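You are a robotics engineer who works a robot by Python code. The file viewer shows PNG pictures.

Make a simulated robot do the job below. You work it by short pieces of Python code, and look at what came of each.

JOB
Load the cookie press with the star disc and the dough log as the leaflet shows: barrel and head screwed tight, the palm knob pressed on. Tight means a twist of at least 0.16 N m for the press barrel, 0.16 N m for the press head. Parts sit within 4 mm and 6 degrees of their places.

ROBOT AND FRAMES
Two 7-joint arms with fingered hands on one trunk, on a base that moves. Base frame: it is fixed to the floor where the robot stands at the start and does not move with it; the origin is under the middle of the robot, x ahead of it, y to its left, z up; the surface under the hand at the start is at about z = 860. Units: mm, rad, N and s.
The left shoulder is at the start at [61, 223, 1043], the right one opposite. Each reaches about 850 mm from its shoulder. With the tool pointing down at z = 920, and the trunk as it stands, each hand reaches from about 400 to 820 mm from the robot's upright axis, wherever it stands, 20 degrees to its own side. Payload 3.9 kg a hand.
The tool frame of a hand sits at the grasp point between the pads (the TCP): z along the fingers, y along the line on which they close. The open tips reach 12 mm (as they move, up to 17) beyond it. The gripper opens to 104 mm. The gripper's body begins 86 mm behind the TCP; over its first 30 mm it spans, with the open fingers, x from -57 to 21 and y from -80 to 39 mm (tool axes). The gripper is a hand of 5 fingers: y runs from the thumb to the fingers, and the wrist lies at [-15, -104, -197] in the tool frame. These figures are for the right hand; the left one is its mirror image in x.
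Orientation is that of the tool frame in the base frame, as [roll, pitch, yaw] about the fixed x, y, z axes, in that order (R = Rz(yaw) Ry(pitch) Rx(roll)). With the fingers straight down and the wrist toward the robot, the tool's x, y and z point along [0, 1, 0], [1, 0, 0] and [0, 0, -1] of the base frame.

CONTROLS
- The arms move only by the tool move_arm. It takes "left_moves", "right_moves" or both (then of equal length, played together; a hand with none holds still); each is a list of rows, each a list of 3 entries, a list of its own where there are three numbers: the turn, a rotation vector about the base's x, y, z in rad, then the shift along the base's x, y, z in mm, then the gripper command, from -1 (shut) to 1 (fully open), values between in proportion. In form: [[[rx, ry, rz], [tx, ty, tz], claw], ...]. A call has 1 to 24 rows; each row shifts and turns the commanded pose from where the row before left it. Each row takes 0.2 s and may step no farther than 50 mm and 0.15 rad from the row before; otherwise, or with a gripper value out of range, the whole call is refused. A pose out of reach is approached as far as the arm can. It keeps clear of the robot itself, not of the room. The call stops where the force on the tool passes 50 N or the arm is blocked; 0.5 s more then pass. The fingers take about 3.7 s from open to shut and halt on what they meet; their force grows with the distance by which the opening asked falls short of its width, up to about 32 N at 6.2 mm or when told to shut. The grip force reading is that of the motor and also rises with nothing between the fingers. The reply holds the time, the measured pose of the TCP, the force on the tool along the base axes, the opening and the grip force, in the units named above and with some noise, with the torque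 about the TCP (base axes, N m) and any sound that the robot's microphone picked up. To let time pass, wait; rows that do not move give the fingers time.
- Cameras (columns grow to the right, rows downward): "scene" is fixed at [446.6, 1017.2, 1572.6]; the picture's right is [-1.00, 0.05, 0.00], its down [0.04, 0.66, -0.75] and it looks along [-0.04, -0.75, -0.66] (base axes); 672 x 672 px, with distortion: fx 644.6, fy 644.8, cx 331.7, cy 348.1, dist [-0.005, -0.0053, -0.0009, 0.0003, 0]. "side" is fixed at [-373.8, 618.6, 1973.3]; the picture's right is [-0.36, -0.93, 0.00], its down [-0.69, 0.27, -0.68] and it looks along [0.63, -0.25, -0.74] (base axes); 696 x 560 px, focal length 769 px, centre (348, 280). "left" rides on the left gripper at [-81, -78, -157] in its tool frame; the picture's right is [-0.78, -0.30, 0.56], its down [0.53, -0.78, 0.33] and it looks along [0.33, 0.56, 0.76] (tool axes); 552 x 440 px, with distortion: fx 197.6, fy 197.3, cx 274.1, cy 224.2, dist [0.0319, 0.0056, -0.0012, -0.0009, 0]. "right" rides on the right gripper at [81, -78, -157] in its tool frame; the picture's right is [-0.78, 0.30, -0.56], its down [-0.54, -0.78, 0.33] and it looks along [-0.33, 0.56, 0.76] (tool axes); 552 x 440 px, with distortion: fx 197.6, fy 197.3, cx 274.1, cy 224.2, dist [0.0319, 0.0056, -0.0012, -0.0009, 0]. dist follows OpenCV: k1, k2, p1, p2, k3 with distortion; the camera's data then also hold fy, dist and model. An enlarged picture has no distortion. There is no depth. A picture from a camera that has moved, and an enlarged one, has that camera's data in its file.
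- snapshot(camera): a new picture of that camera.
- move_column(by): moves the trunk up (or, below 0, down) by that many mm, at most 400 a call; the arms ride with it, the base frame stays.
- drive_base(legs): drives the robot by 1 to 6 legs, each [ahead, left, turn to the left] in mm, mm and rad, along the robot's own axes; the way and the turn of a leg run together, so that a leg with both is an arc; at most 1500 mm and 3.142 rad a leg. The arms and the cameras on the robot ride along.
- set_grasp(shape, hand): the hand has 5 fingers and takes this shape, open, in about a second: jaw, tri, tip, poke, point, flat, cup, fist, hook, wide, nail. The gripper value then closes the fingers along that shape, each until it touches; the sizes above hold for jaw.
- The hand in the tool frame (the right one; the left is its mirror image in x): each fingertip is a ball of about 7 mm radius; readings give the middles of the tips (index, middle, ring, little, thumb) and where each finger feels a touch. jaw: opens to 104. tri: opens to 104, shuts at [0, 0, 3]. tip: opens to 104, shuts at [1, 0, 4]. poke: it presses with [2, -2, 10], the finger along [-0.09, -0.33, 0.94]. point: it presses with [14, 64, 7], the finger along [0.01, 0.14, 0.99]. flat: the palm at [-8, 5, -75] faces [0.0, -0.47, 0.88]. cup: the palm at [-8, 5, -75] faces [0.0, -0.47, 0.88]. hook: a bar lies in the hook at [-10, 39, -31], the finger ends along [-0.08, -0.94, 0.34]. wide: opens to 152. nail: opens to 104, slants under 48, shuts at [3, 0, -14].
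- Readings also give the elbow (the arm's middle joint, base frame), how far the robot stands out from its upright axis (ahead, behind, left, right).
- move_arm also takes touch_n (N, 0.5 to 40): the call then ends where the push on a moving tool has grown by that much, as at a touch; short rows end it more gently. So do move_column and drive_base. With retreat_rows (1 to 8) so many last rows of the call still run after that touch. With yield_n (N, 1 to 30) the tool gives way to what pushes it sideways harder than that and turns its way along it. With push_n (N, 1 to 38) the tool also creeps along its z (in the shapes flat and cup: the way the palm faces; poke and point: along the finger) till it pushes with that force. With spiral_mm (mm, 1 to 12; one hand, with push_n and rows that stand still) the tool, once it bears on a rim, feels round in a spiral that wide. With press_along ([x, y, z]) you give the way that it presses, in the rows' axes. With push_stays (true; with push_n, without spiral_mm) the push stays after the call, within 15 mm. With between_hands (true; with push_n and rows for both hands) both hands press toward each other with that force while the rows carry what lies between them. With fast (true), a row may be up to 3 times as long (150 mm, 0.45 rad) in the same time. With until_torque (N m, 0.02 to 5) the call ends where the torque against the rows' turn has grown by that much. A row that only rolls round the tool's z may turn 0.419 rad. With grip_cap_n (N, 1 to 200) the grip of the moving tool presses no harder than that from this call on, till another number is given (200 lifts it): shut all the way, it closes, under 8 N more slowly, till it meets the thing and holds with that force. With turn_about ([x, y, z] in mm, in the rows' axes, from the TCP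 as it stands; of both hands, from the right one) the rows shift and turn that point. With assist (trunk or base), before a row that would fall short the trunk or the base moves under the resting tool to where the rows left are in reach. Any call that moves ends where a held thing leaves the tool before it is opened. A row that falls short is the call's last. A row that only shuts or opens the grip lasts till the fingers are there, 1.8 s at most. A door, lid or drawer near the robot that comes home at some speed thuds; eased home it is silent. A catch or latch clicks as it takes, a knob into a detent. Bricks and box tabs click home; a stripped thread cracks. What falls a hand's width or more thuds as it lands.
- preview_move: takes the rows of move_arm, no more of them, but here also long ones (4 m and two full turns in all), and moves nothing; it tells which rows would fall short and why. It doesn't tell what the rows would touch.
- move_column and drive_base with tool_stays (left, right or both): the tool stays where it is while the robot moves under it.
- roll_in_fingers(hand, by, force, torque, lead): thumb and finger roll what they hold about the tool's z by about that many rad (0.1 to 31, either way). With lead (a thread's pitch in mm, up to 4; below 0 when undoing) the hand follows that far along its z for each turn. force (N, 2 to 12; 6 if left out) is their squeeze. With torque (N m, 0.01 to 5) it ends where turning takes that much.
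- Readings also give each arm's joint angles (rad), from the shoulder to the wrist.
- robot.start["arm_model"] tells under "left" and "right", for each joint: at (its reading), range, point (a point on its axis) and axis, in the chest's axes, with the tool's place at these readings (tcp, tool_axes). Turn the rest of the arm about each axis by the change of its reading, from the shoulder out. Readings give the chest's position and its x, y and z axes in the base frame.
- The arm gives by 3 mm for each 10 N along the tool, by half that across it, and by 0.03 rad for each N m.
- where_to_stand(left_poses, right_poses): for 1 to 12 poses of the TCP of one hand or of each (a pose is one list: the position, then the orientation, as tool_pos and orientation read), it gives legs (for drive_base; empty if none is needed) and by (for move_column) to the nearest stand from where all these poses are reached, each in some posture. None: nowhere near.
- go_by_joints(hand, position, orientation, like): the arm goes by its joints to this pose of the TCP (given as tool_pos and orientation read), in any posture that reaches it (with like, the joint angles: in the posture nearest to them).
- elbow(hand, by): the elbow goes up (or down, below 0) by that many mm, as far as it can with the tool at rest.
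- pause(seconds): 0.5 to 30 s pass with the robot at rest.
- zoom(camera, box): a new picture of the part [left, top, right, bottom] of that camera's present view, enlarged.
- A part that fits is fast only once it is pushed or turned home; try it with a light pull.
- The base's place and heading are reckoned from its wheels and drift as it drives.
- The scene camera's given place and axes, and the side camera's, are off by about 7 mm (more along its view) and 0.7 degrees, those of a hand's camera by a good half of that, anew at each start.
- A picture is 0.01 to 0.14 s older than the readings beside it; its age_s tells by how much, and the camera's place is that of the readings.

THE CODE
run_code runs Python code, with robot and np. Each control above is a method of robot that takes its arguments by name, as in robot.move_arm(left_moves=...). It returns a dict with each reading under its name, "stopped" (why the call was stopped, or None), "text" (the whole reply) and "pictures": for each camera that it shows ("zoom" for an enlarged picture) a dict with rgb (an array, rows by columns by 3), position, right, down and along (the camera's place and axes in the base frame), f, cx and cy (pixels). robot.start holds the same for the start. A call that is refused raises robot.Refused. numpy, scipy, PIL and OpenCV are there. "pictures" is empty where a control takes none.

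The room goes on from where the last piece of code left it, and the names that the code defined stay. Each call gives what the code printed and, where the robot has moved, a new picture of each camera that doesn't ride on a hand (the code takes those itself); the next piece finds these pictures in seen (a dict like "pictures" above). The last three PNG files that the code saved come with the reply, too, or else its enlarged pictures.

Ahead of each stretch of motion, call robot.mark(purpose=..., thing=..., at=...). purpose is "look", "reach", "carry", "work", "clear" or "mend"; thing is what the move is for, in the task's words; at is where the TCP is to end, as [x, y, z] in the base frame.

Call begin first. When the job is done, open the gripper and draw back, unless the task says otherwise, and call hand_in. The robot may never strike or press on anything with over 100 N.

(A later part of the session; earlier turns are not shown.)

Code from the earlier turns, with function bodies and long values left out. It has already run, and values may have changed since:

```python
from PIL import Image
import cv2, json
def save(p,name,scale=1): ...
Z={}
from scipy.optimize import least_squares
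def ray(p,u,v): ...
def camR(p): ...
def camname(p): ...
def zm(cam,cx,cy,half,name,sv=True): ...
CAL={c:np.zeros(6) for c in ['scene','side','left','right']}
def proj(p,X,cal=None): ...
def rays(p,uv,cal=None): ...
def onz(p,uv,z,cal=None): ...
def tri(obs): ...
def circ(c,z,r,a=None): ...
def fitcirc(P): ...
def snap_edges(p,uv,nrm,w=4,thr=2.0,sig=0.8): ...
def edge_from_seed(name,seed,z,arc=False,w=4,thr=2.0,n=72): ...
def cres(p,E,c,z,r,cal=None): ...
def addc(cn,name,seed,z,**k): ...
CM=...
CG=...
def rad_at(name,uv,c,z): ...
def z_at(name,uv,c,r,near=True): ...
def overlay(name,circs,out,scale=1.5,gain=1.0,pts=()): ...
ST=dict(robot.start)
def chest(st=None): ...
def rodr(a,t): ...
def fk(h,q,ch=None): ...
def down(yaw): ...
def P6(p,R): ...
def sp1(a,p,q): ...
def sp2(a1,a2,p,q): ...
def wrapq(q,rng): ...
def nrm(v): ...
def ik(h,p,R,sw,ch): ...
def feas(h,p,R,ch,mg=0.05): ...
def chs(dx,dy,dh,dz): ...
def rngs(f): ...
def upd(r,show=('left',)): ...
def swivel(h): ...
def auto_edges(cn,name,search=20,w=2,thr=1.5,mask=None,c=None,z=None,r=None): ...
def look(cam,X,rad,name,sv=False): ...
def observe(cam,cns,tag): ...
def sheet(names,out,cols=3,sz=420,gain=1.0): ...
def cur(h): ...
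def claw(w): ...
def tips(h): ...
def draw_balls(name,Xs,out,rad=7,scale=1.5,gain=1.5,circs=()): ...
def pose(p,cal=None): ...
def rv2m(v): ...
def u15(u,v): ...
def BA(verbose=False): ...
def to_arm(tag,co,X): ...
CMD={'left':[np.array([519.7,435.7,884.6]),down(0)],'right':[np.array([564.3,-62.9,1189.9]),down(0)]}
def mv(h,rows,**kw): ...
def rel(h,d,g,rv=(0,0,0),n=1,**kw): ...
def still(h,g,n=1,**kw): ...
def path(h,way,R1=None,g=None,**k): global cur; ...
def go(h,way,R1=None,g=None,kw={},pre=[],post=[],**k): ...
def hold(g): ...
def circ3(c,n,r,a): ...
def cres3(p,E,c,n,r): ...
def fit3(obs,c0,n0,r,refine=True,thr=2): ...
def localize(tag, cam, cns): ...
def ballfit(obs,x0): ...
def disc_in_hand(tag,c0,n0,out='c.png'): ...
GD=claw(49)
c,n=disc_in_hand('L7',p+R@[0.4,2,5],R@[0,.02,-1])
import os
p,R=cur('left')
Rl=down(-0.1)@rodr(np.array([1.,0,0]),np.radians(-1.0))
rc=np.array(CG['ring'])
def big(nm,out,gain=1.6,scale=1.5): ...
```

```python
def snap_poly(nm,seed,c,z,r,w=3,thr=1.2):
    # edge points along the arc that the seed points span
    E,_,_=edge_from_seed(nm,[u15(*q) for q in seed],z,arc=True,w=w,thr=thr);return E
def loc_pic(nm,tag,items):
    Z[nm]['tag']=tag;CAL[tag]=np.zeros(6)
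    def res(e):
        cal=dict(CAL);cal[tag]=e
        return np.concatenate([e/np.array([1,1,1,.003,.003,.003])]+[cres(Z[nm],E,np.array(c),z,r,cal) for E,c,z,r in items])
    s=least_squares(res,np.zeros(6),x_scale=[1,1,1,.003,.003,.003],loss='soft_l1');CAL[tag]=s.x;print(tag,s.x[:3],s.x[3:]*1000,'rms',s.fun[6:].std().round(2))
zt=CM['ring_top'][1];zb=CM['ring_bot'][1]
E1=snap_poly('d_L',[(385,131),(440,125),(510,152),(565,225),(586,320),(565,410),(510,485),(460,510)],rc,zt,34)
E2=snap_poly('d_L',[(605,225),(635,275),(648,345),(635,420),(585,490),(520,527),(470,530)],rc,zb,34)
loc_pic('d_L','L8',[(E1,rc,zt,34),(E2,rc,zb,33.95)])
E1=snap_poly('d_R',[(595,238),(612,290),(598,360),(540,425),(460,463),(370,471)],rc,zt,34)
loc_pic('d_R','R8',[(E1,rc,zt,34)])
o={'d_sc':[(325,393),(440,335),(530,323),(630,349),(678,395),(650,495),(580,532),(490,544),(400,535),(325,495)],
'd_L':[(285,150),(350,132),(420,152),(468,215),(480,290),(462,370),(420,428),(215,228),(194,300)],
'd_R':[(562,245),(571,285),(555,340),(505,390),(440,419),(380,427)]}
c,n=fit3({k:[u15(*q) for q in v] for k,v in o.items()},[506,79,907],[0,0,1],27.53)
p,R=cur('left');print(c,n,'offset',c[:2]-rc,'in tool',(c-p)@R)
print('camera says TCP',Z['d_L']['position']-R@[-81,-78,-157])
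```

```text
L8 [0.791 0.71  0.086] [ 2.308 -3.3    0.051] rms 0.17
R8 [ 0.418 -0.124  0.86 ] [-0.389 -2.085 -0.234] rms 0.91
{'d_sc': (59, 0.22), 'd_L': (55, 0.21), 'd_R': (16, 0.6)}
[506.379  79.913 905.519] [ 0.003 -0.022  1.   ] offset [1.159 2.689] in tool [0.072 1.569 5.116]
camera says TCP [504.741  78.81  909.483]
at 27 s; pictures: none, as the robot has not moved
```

```python
r=rel('left',[-1.1,-2.0,-9.0],GD,rv=[-0.02,0,0],n=3)
def ring_loc(nm,tag,bot=True,c=None):
    c=rc if c is None else c;items=[]
    Z[nm].pop('tag',None)
    for z in([zt,zb] if bot else [zt]):
        E,cc,rr,sh=auto_edges('ring_top',nm,search=10,c=c,z=z,r=34.,thr=1.2);print(len(E),cc-c,rr,sh)
        if abs(rr-34)<.7 and np.linalg.norm(cc-c)<4:items.append((E,c,z,34.))
    loc_pic(nm,tag,items)
def track3(nms,c0,n0,r,w=8):
    obs={}
    for nm in nms:
        p=Z[nm];a=np.linspace(0,2*np.pi,73)[:-1];uv=proj(p,circ3(c0,n0,r,a));t=proj(p,circ3(c0,n0,r,a+1e-3))-uv;t/=np.linalg.norm(t,axis=1)[:,None]
        obs[nm]=snap_edges(p,uv,np.c_[t[:,1],-t[:,0]],w,3)
    x=np.r_[c0,n0[0]/n0[2],n0[1]/n0[2]];N=lambda x:nrm(np.array([x[3],x[4],1.]))
    x=least_squares(lambda x:np.concatenate([cres3(Z[nm],E,x[:3],N(x),r) for nm,E in obs.items()]),x,loss='cauchy',f_scale=1,x_scale=[1,1,1,.03,.03]).x
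    return fit3({nm:E[np.abs(cres3(Z[nm],E,x[:3],N(x),r))<1.5] for nm,E in obs.items()},x[:3],N(x),r)
for cam,nm in[('left','d_L'),('scene','d_sc')]:look(cam,[*rc,890],50,nm)
ring_loc('d_L','L9')
c,n=track3(['d_L','d_sc'],np.array([*rc,896.6]),np.array([0,0,1.]),27.53);print(c,n,'offset',c[:2]-rc)
overlay('d_L',[(c[:2],c[2],27.53),(rc,zt,34)],'a.png',gain=1.6);overlay('d_sc',[(c[:2],c[2],27.53),(rc,zt,34)],'b.png',gain=1.6)
```

```text
t 28.0 stopped None ["left joints allow a turn about the tool's z of: [1.745, -0.873]"]
  left [502.7, 76.1, 901.2] [3.122, 0.02, 1.47] F [-0.1, 0.1, 0.1] T [-0.03, 0.02, -0.03] w 50.5 g 3.0 elbow [258.6, 377.2, 1081.2] sw 59 q [1.044, -0.002, -1.283, 1.272, 0.393, -1.326, 1.124]
   {'left_touch': [[-6.7, 27.8, 4.8], [7.7, 26.3, 4.9], None, None, [-0.6, -26.7, 4.2]], "left joints allow a turn about the tool's z of": [1.745, -0.873]}
  meas-cmd [-0.7  1.1  0.2] [-0.    -0.    -0.001]
44 [-1.237  0.172] 33.4992261278378 (0, 6)
33 [-1.198  0.497] 33.78105267189682 (0, 6)
L9 [-0.332 -1.307  1.434] [ 1.671 -3.775 -0.428] rms 0.49
{'d_L': (52, 0.44), 'd_sc': (53, 0.27)}
[504.281  76.294 895.194] [0.019 0.038 0.999] offset [-0.94 -0.93]
at 28 s; pictures: scene, side, a.png, b.png
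```

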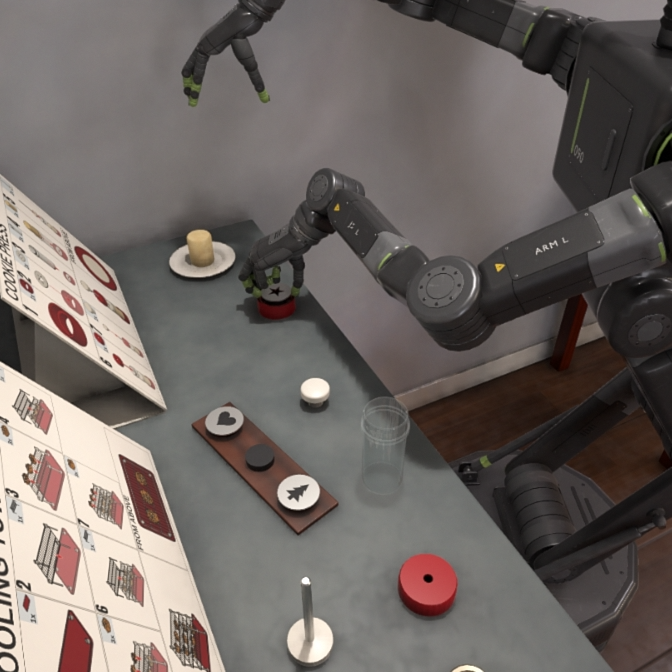

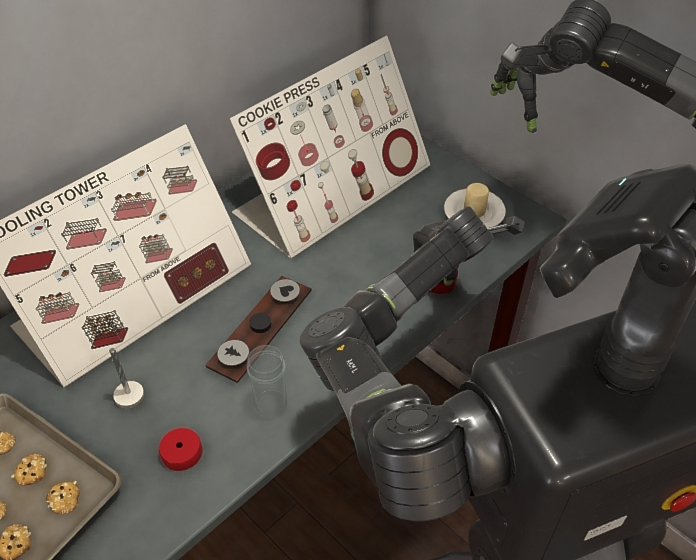

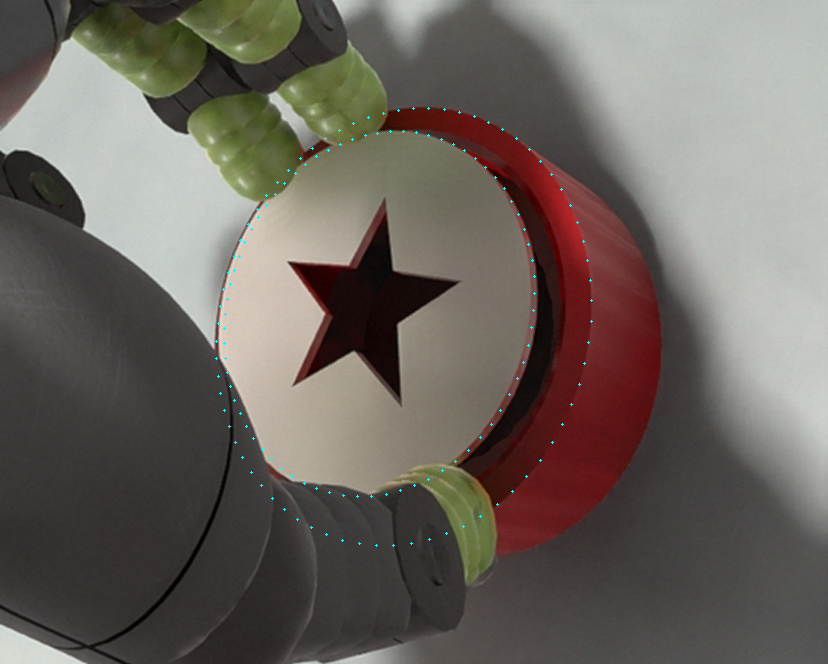

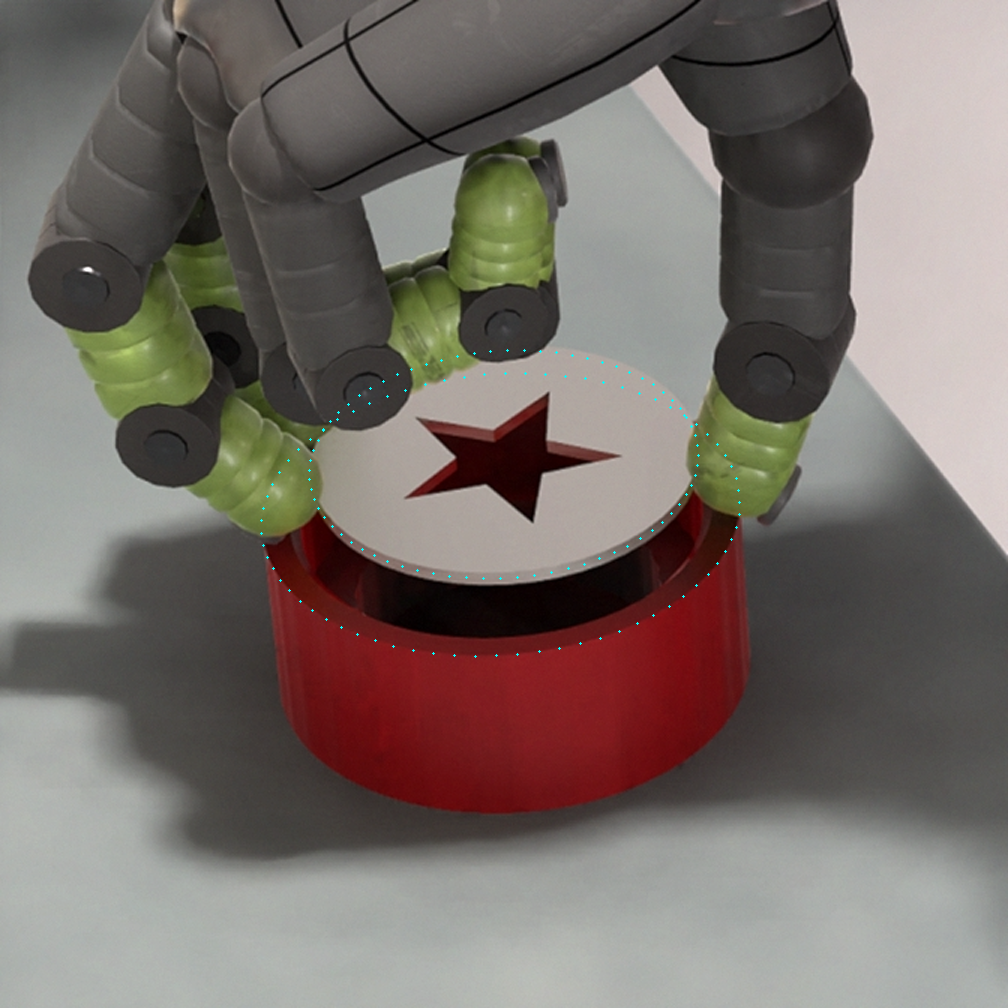

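```python
r=mv('left',[[[0,0,0],[0.7,0.5,-0.8],GD],hold(GD),hold(claw(64))])
for cam,nm in[('left','d_L'),('scene','d_sc')]:look(cam,[*rc,885],50,nm)
overlay('d_L',[(rc,876,27.53),(rc,zt,34)],'a.png',gain=1.8);overlay('d_sc',[(rc,876,27.53),(rc,zt,34)],'b.png',gain=1.8)
```

```text
t 29.8 stopped None ["left joints allow a turn about the tool's z of: [1.745, -0.873]"]
  left [502.8, 75.9, 900.0] [3.122, 0.02, 1.47] F [-0.2, -0.2, 0.6] T [-0.01, 0.04, 0.02] w 64.9 g 0.1 elbow [258.6, 377.2, 1081.2] sw 59 q [1.044, -0.003, -1.281, 1.269, 0.393, -1.321, 1.122]
   {'left_mean force': [-0.36, 0.2, -0.22], "left joints allow a turn about the tool's z of": [1.745, -0.873]}
  meas-cmd [-1.3  0.4 -0.2] [-0.    -0.    -0.001]
at 30 s; pictures: scene, side, a.png, b.png
```

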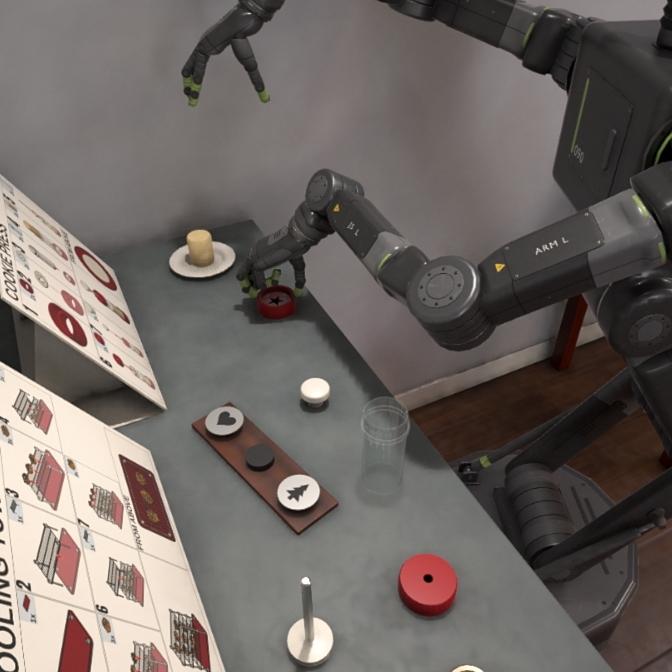

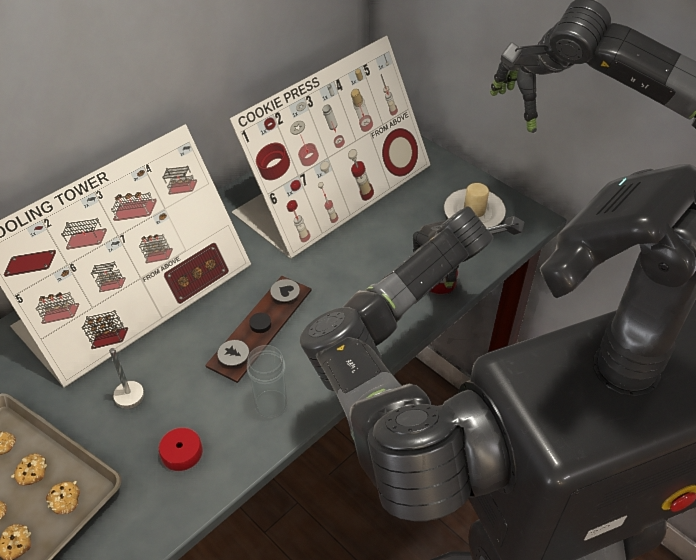

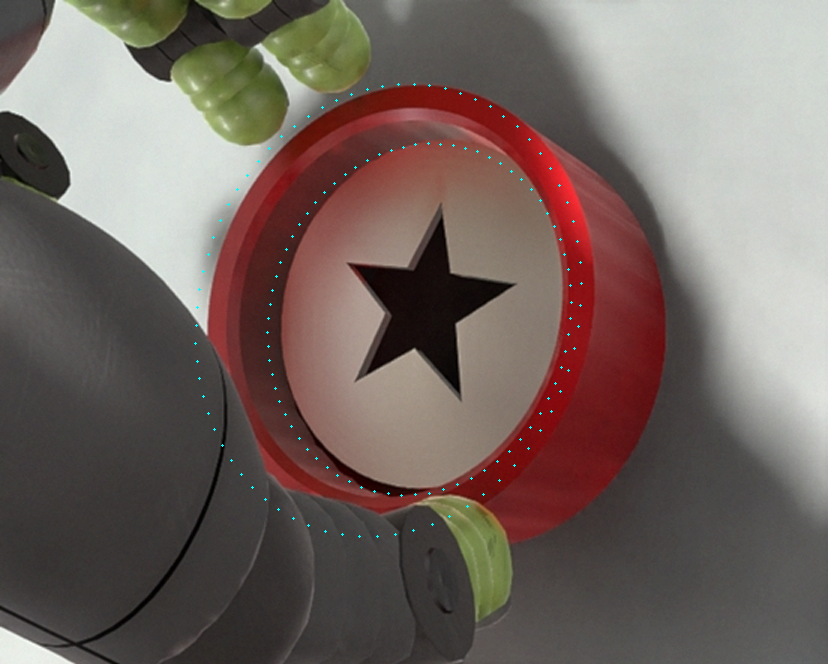

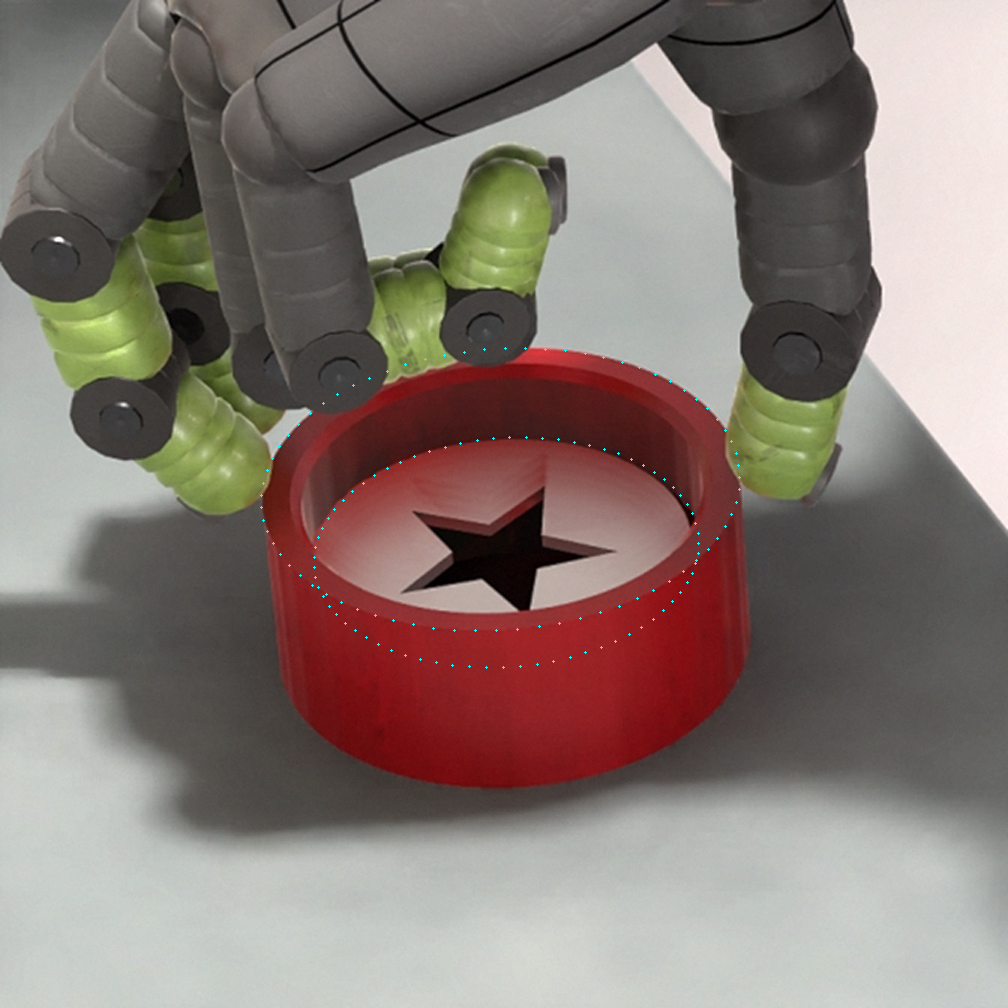

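```python
bc=np.array(CG['barrel']);Rb=down(0.15)
pg=np.array([*bc,983.5])-Rb@[0.1,1.3,0]
robot.mark(purpose='reach',thing='press barrel',at=pg.tolist())
rows=path('left',[[503,80,960],[pg[0]+10,pg[1]-60,1050],[pg[0],pg[1],1040],pg+[0,0,12]],Rb,claw(78),step=46,blend=45)
rows+=[[[0,0,0],[0,0,-5],claw(78)],[[0,0,0],[0,0,-4],claw(72)],[[0,0,0],[0,0,-3],claw(68)]]
print(len(rows),robot.preview_move(left_moves=rows)['text'])
r=mv('left',rows,grip_cap_n=12)
T=tips('left')[[0,1,4]];print(T,np.linalg.norm(T[:,:2]-bc,axis=1))
look('scene',[*bc,978],60,'g_sc');draw_balls('g_sc',T,'b.png',gain=1.8)
look('left',[*bc,980],50,'g_L');draw_balls('g_L',T,'c.png',gain=1.8,circs=[(bc,987.6,28)])
```

```text
17 every row is in reach
left fingertips at the last pose, as now bent (base frame): [[392.0, 468.0, 979.0], [390.0, 485.0, 979.0], [342.0, 494.0, 1039.0], [339.0, 506.0, 1045.0], [313.0, 464.0, 980.0]]
t 34.4 stopped None ["left joints allow a turn about the tool's z of: [4.014, -1.745]"]
  left [352.7, 470.0, 982.6] [3.141, 0.004, 1.721] F [0.3, 0.9, -0.6] T [0.02, 0.0, 0.0] w 67.9 g 0.1 elbow [58.2, 706.7, 1165.2] sw 81 q [0.695, 1.262, -0.838, 2.332, 0.728, -1.361, 1.162]
   {"left joints allow a turn about the tool's z of": [4.014, -1.745]}
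  meas-cmd [-1.251 -0.429 -0.9  ] [-0.004 -0.001  0.   ]
[[394.249 467.47  977.959]
 [391.986 484.427 978.991]
 [310.873 464.368 980.172]] [39.163 39.236 44.801]
at 34 s; pictures: scene, side, b.png, c.png
```

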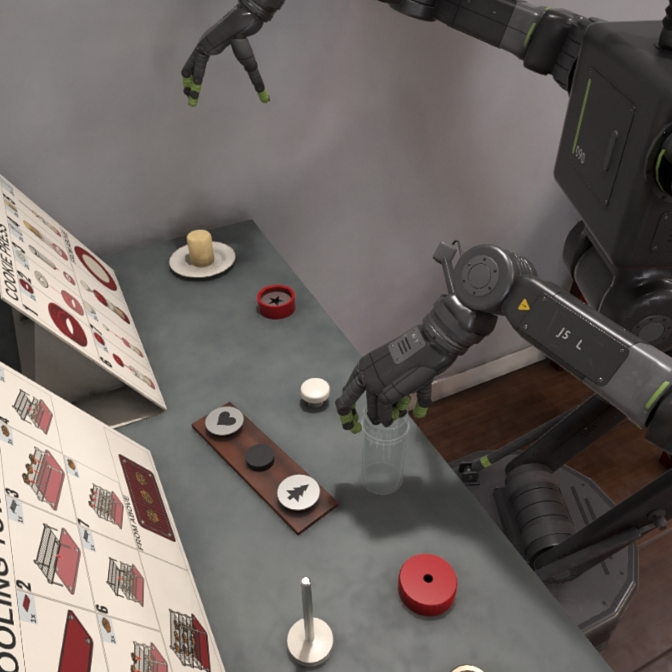

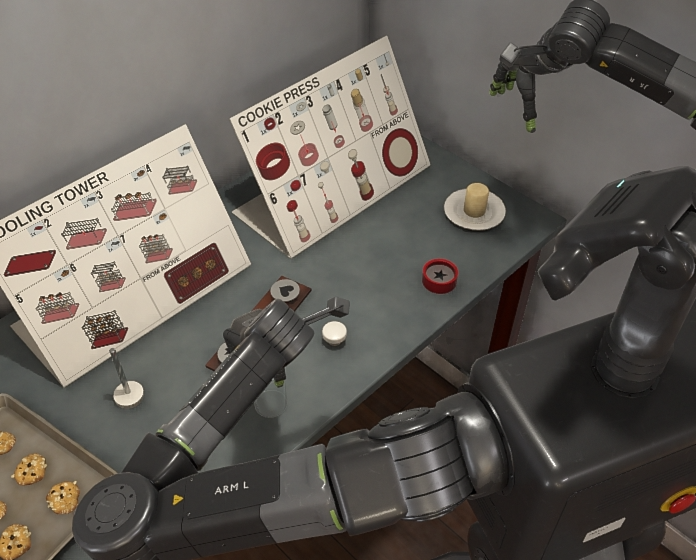

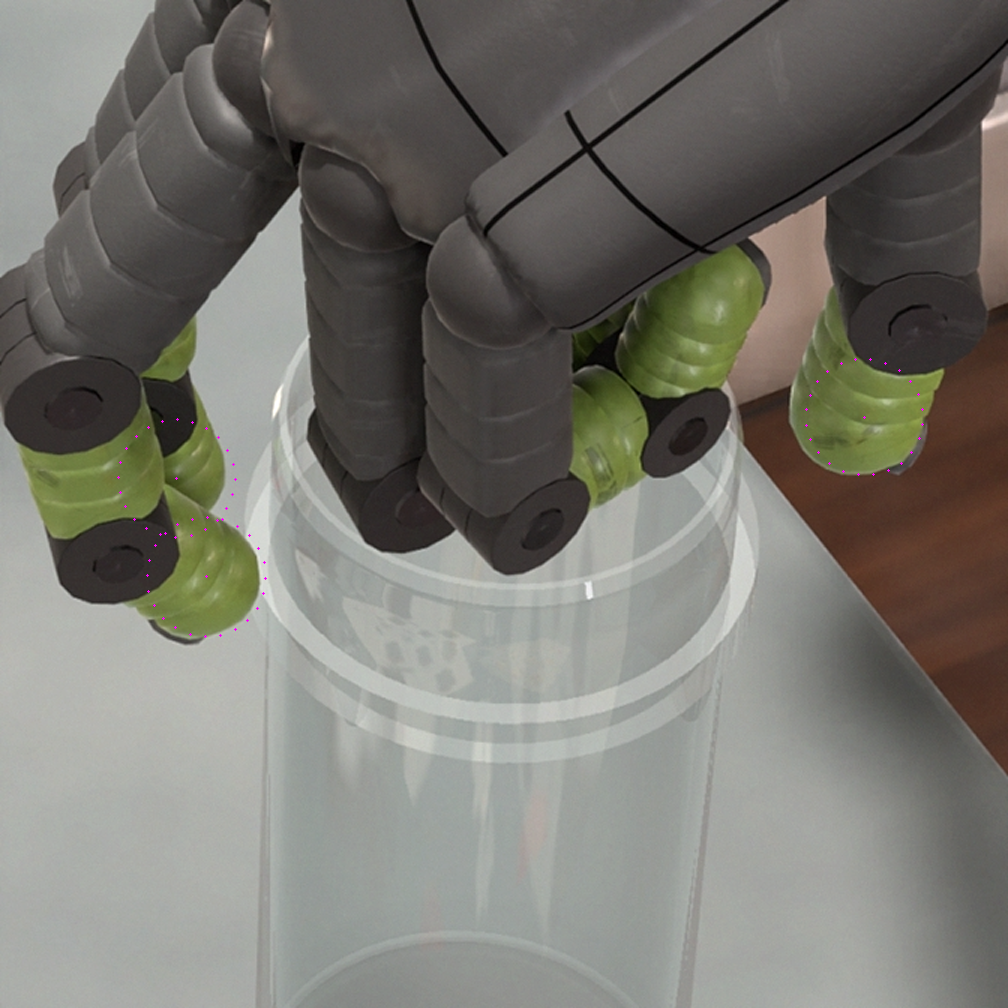

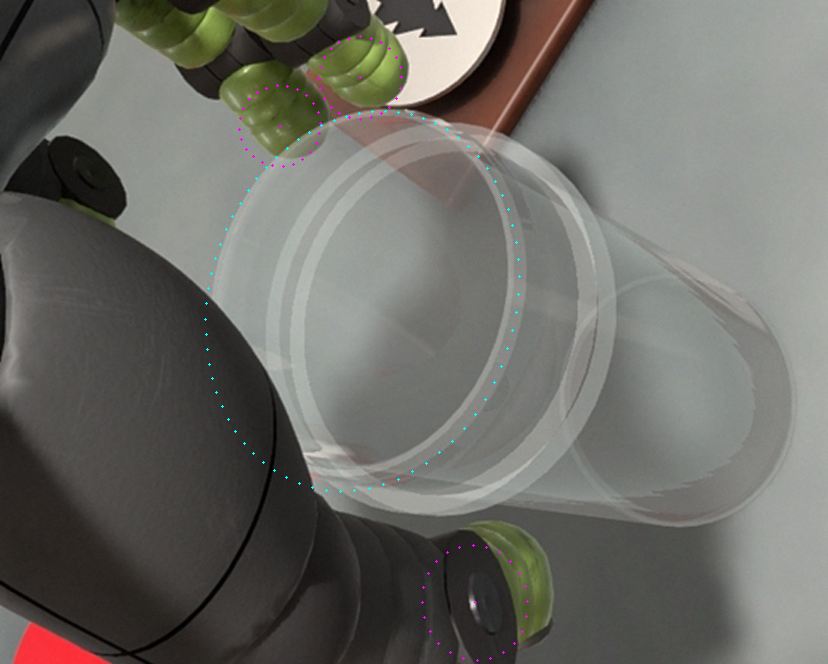

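```python
r=mv('left',[[[0,0,0],[1.5,0.1,0.8],claw(68)],hold(claw(62)),hold(-1)],grip_cap_n=12)
print(ST['left_fingertips'])
T=tips('left')[[0,1,4]]
look('scene',[*bc,925],80,'g_sc');draw_balls('g_sc',T,'b.png',gain=1.8,circs=[(bc,987.6,28),(bc,859.6,28)])
look('left',[*bc,965],55,'g_L');draw_balls('g_L',T,'c.png',gain=1.8,circs=[(bc,987.6,28),(bc,859.6,28)])
```

```text
t 36.4 stopped None ["left joints allow a turn about the tool's z of: [4.014, -1.745]"]
  left [355.1, 469.1, 983.8] [3.141, 0.004, 1.721] F [-1.1, -0.3, -0.4] T [0.01, 0.01, 0.02] w 48.2 g 11.5 elbow [58.2, 706.7, 1165.2] sw 81 q [0.696, 1.26, -0.838, 2.328, 0.731, -1.361, 1.157]
   {'left_mean force': [0.01, 0.23, 0.14], 'left_touch': [[-6.5, 27.9, 3.7], [7.6, 27.4, 4.3], None, None, [-1.5, -26.9, 3.2]], "left joints allow a turn about the tool's z of": [4.014, -1.745]}
  meas-cmd [-0.351 -1.429 -0.5  ] [-0.004 -0.001  0.   ]
[[-9.4, 31.9, 3.7], [8.6, 33.1, 3.9], [25.2, -7.1, -61.5], [35.8, -8.4, -66.5], [-0.2, -31.2, 3.2]]
at 36 s; pictures: scene, side, b.png, c.png
```

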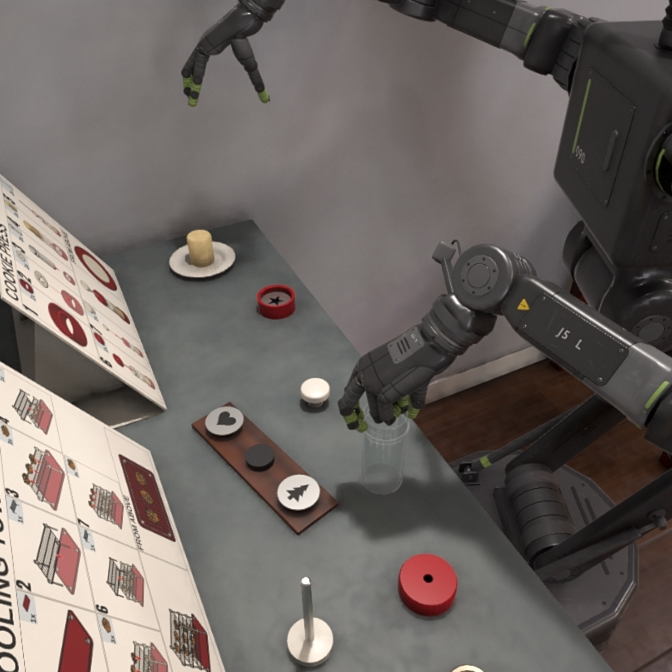

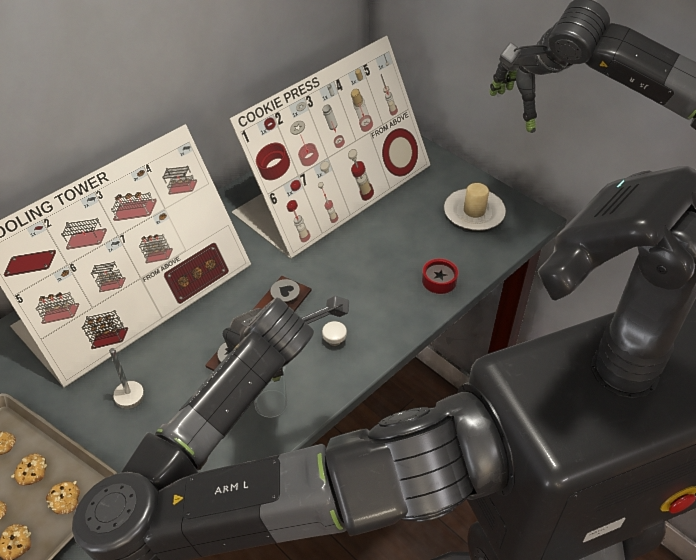

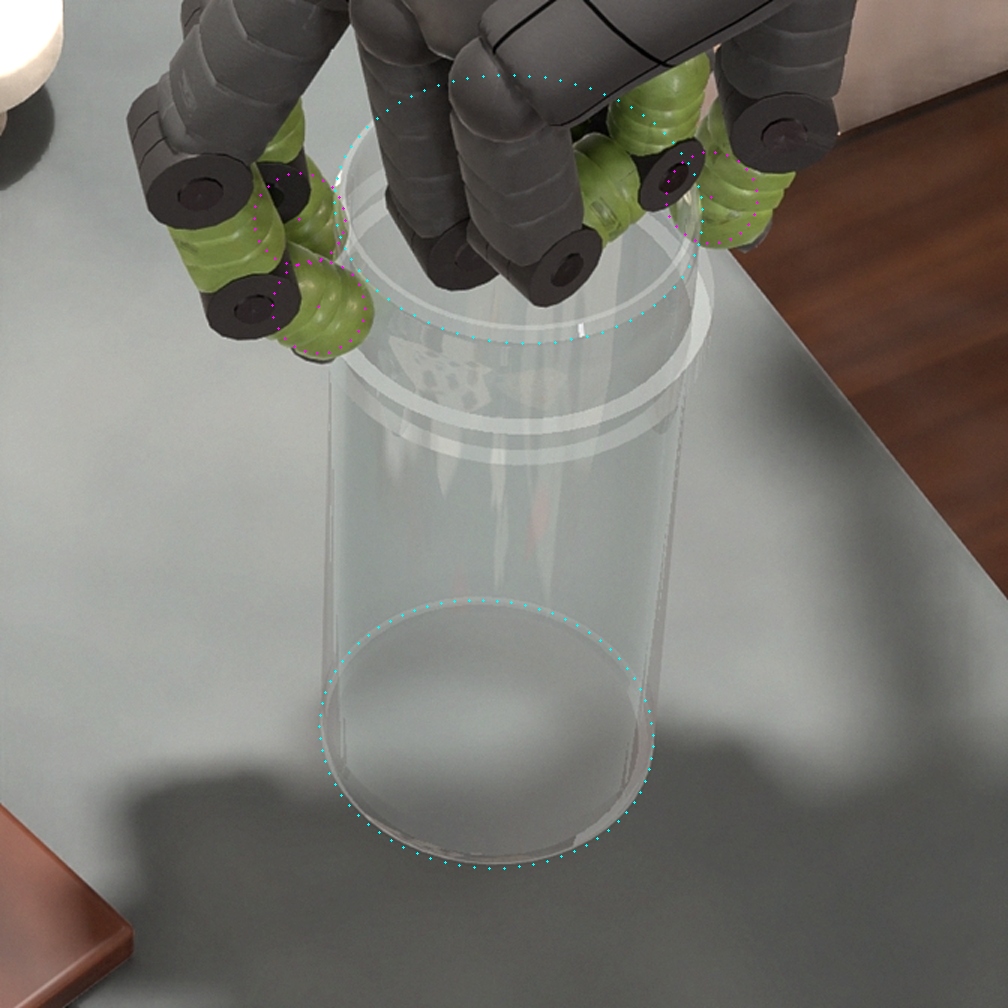

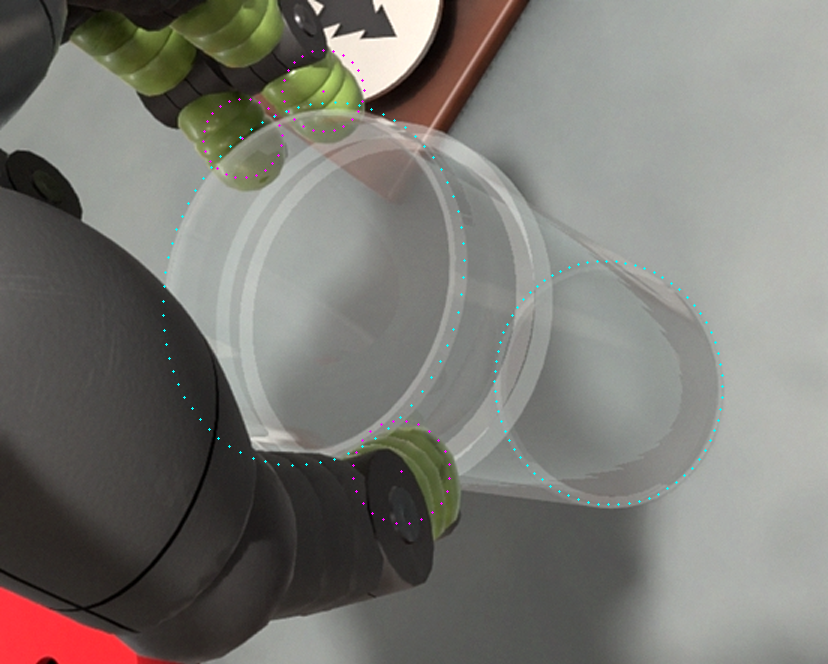

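```python
robot.mark(purpose='carry',thing='press barrel',at=[504,77,1008])
p0=CMD['left'][0]
r=go('left',[[p0[0],p0[1],1045],[503.6,76.5,1045],[503.6,76.5,1021]],Rb,-1,step=42,blend=35,post=[[[0,0,0],[0,0,-2],-1],[[0,0,0],[0,0,-1],-1]])
look('scene',[*rc,900],55,'b_sc');look('left',[*rc,890],50,'b_L');look('scene',[*rc,1005],55,'bt_sc');look('left',[*rc,1015],42,'bt_L');look('side',[*rc,895],55,'b_sd')
overlay('b_sc',[(rc,893.8,28)],'a.png',gain=2.2);overlay('b_L',[(rc,893.8,28)],'b.png',gain=2);overlay('b_sd',[(rc,893.8,28)],'c.png',gain=2.2)
```

```text
t 40.9 stopped None ["left joints allow a turn about the tool's z of: [2.094, -0.873]"]
  left [501.8, 76.0, 1016.2] [-3.14, -0.001, 1.723] F [-0.7, -0.4, -0.8] T [0.01, 0.01, 0.0] w 48.2 g 11.7 elbow [300.0, 365.0, 1198.5] sw 80 q [1.426, -0.047, -1.456, 1.281, 0.75, -1.567, 1.443]
   {'left_touch': [[-7.5, 28.3, 4.1], [6.3, 28.5, 4.7], None, None, [-1.7, -26.9, 3.6]], "left joints allow a turn about the tool's z of": [2.094, -0.873]}
  meas-cmd [-1.8 -0.5 -1.8] [0.001 0.002 0.002]
at 41 s; pictures: scene, side, a.png, b.png, c.png
```

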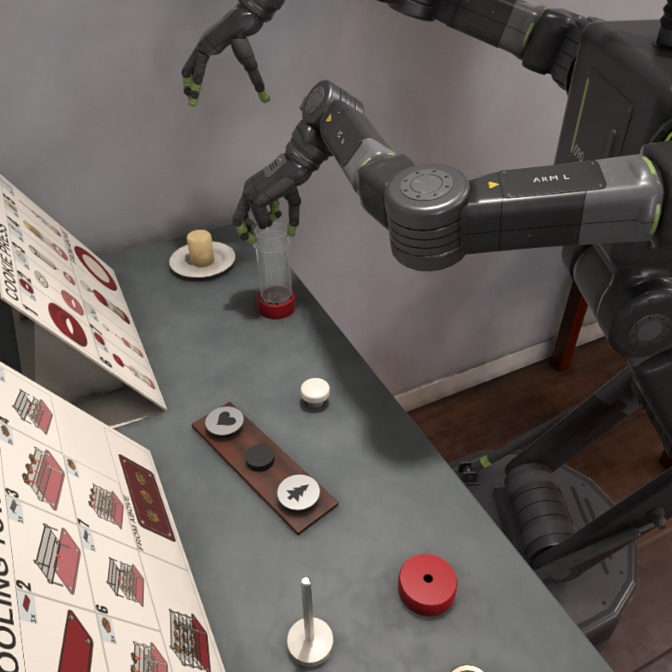

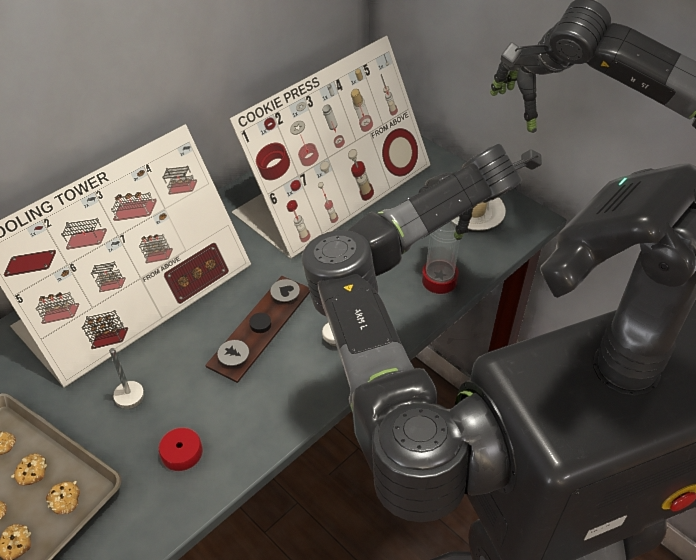

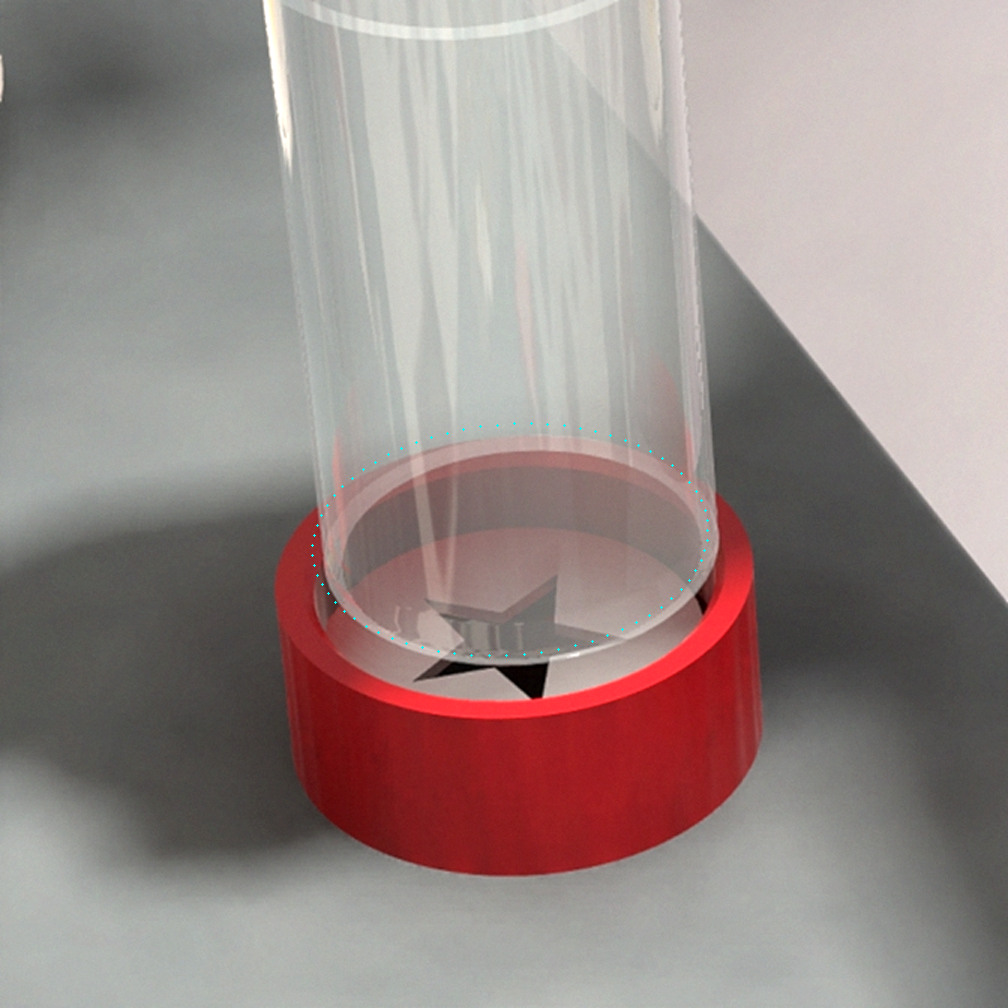

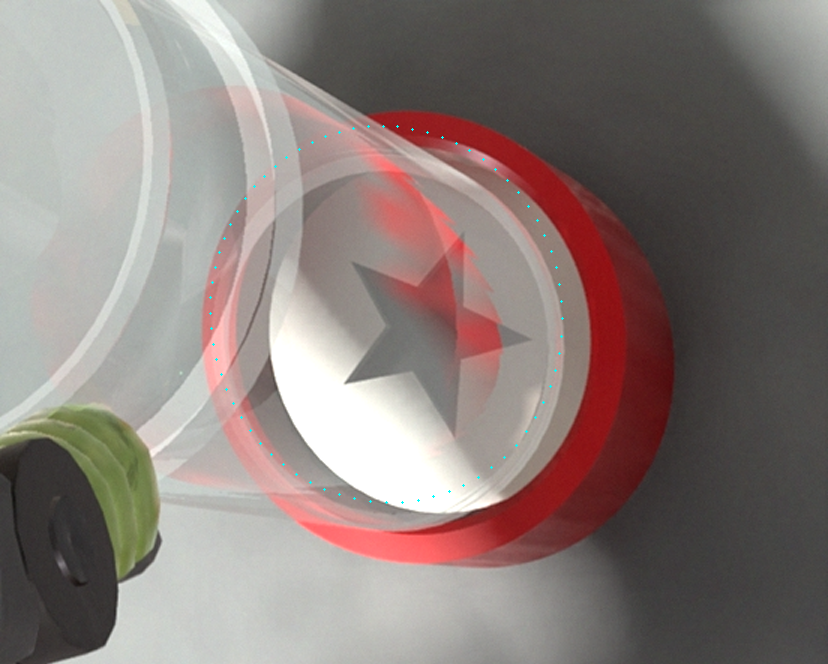

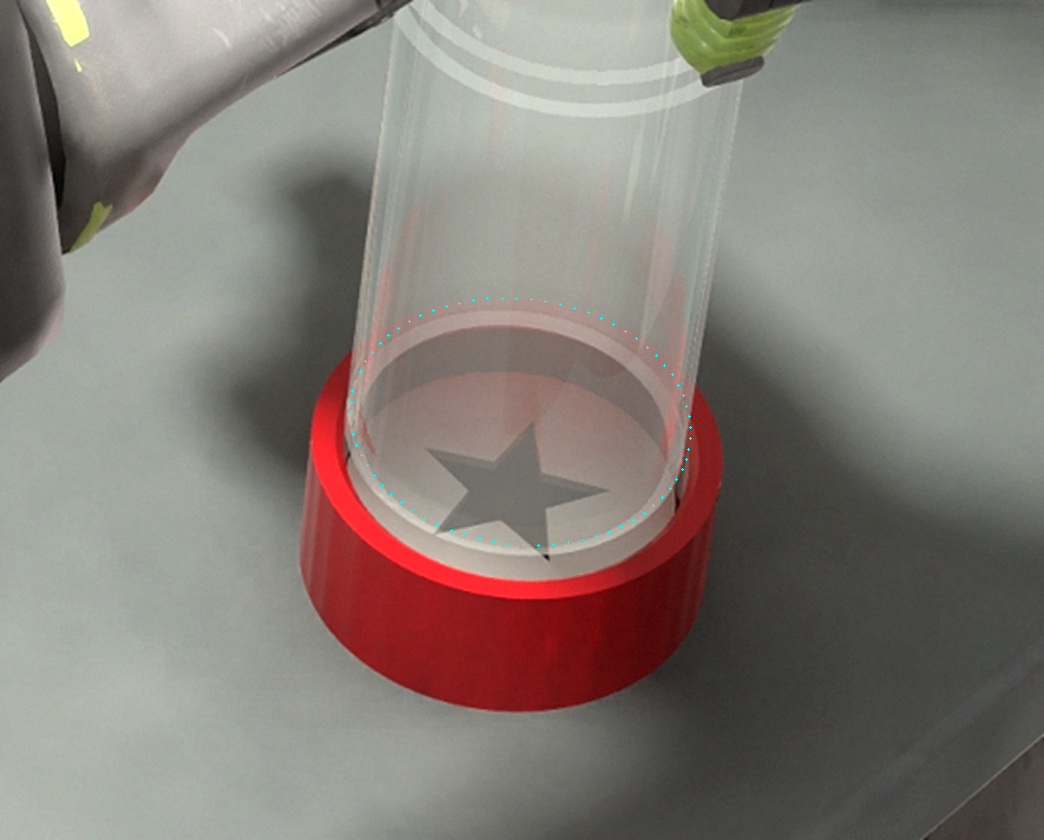

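```python
def sil_pts(nm,c0,z0,c1,z1,r,w=8,thr=1.0,n=25):
    p=Z[nm];o,R=pose(p);A=np.array([*c0,z0]);B=np.array([*c1,z1]);ax=nrm(B-A);out=[]
    v=(o-A)-ax*((o-A)@ax);D=np.linalg.norm(v);v/=D;s=np.cross(ax,v)
    for sg in(1,-1):
        off=r*(v*r/D+sg*s*np.sqrt(1-(r/D)**2));uv=proj(p,A+off+np.linspace(0,1,n)[:,None]*(B-A));t=nrm(uv[-1]-uv[0])
        E=snap_edges(p,uv,np.tile([t[1],-t[0]],(n,1)),w,thr)
        if len(E):out.append(E)
    return np.concatenate(out)
def fit_axis(obs,c0,z0,c1,z1,r,tilt_sd=None):
    def res(x,show=False):
        A=np.array([x[0],x[1],z0]);B=np.array([x[2],x[3],z1]);ax=nrm(B-A);out=[]
        for nm,E in obs.items():
            o,d=rays(Z[nm],E);m=np.cross(d,ax);m/=np.linalg.norm(m,axis=1)[:,None];e=np.abs(m@(A-o))-x[4];out.append(e)
            if show:print(nm,len(E),np.median(np.abs(e)).round(2))
        out.append([(x[4]-r)*.5])
        if tilt_sd:out.append(ax[:2]/tilt_sd*.15)
        return np.concatenate(out)
    s=least_squares(res,[*c0,*c1,r],loss='soft_l1',f_scale=.5);s=least_squares(res,s.x,loss='cauchy',f_scale=.15);res(s.x,True);x=s.x
    return x[:2],x[2:4],x[4]
c0=rc+[-1.4,.6]
obs={nm:sil_pts(nm,c0,za,c0,zb_,28,w=5) for nm,za,zb_ in[('b_sc',897,965),('b_sd',897,985),('bt_sc',940,985)]}
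a,b,rr=fit_axis(obs,c0,892,c0,1016,28);print(a-rc,b-rc,rr)
p,R=cur('left');print('camera says TCP',Z['b_L']['position']-R@[-81,-78,-157])
```

```text
b_sc 50 0.22
b_sd 47 0.11
bt_sc 50 0.18
[-1.56   1.882] [-0.765  0.117] 27.855139227719764
camera says TCP [ 502.346   76.207 1015.457]
at 41 s; pictures: none, as the robot has not moved
```

```python
rows=[[[-0.010,-0.005,0],[0.3,-0.2,-1.0],-1],[[0,0,0],[0,0,-1.0],-1]]+[[[0,0,0],[0,0,-1.6],-1]]*10
r=mv('left',rows,touch_n=3)
def barrel_axis(c0,tag=''):
    look('scene',[*c0,925],72,'b_sc');look('side',[*c0,925],72,'b_sd')
    obs={nm:sil_pts(nm,c0,za,c0,zb_,28,w=7) for nm,za,zb_ in[('b_sc',897,975),('b_sd',900,975)]}
    a,b,rr=fit_axis(obs,c0,885,c0,1005,28);print('foot',a,'top',b,'r',rr)
    cs=[]
    for nm in('b_sc','b_sd'):
        o,_=pose(Z[nm]);q0=proj(Z[nm],[*c0,zb])[0]
        E,cc,r2,sh=auto_edges('ring_bot',nm,search=12,c=np.array(c0),z=zb,r=33.93,thr=1.0,mask=lambda uv:uv[:,1]>q0[1]+12)
        cc=least_squares(lambda x:cres(Z[nm],E,x,zb,33.93),cc).x;print('ring',nm,len(E),cc,r2);cs.append(cc)
    return a,b,cs
a,b,cs=barrel_axis(rc)
big('b_sc','a.png',2);big('b_sd','b.png',2)
```

```text
t 43.3 stopped stopped in row 10 (left hand): the force on the tool changed by as much as was asked; the commanded pose now lies on the row's line, as far along as the tool got ["left joints allow a turn about the tool's z of: [2.094, -0.873]", "stopped in row 10 (left hand): the force on the tool changed by as much as was asked; the commanded pose now lies on the row's line, as far along as the tool got"]
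  left [502.5, 76.3, 1007.5] [3.139, 0.007, 1.723] F [-0.1, 0.4, 1.3] T [0.0, 0.01, 0.01] w 48.0 g 11.8 elbow [299.9, 368.1, 1207.9] sw 84 q [1.457, -0.037, -1.529, 1.29, 0.796, -1.515, 1.494]
   {'left_touch': [[-6.4, 28.1, 4.4], [6.8, 27.7, 4.3], None, None, [-0.9, -26.6, 2.4]], "left joints allow a turn about the tool's z of": [2.094, -0.873]}
  meas-cmd [-1.4  0.   7.5] [0.003 0.001 0.002]
b_sc 50 0.16
b_sd 48 0.12
foot [504.369  78.87 ] top [504.876  78.308] r 27.850207403421987
ring b_sc 26 [504.558  78.691] 34.01809603296969
ring b_sd 33 [504.607  78.598] 33.97338339908747
at 43 s; pictures: scene, side, a.png, b.png
```

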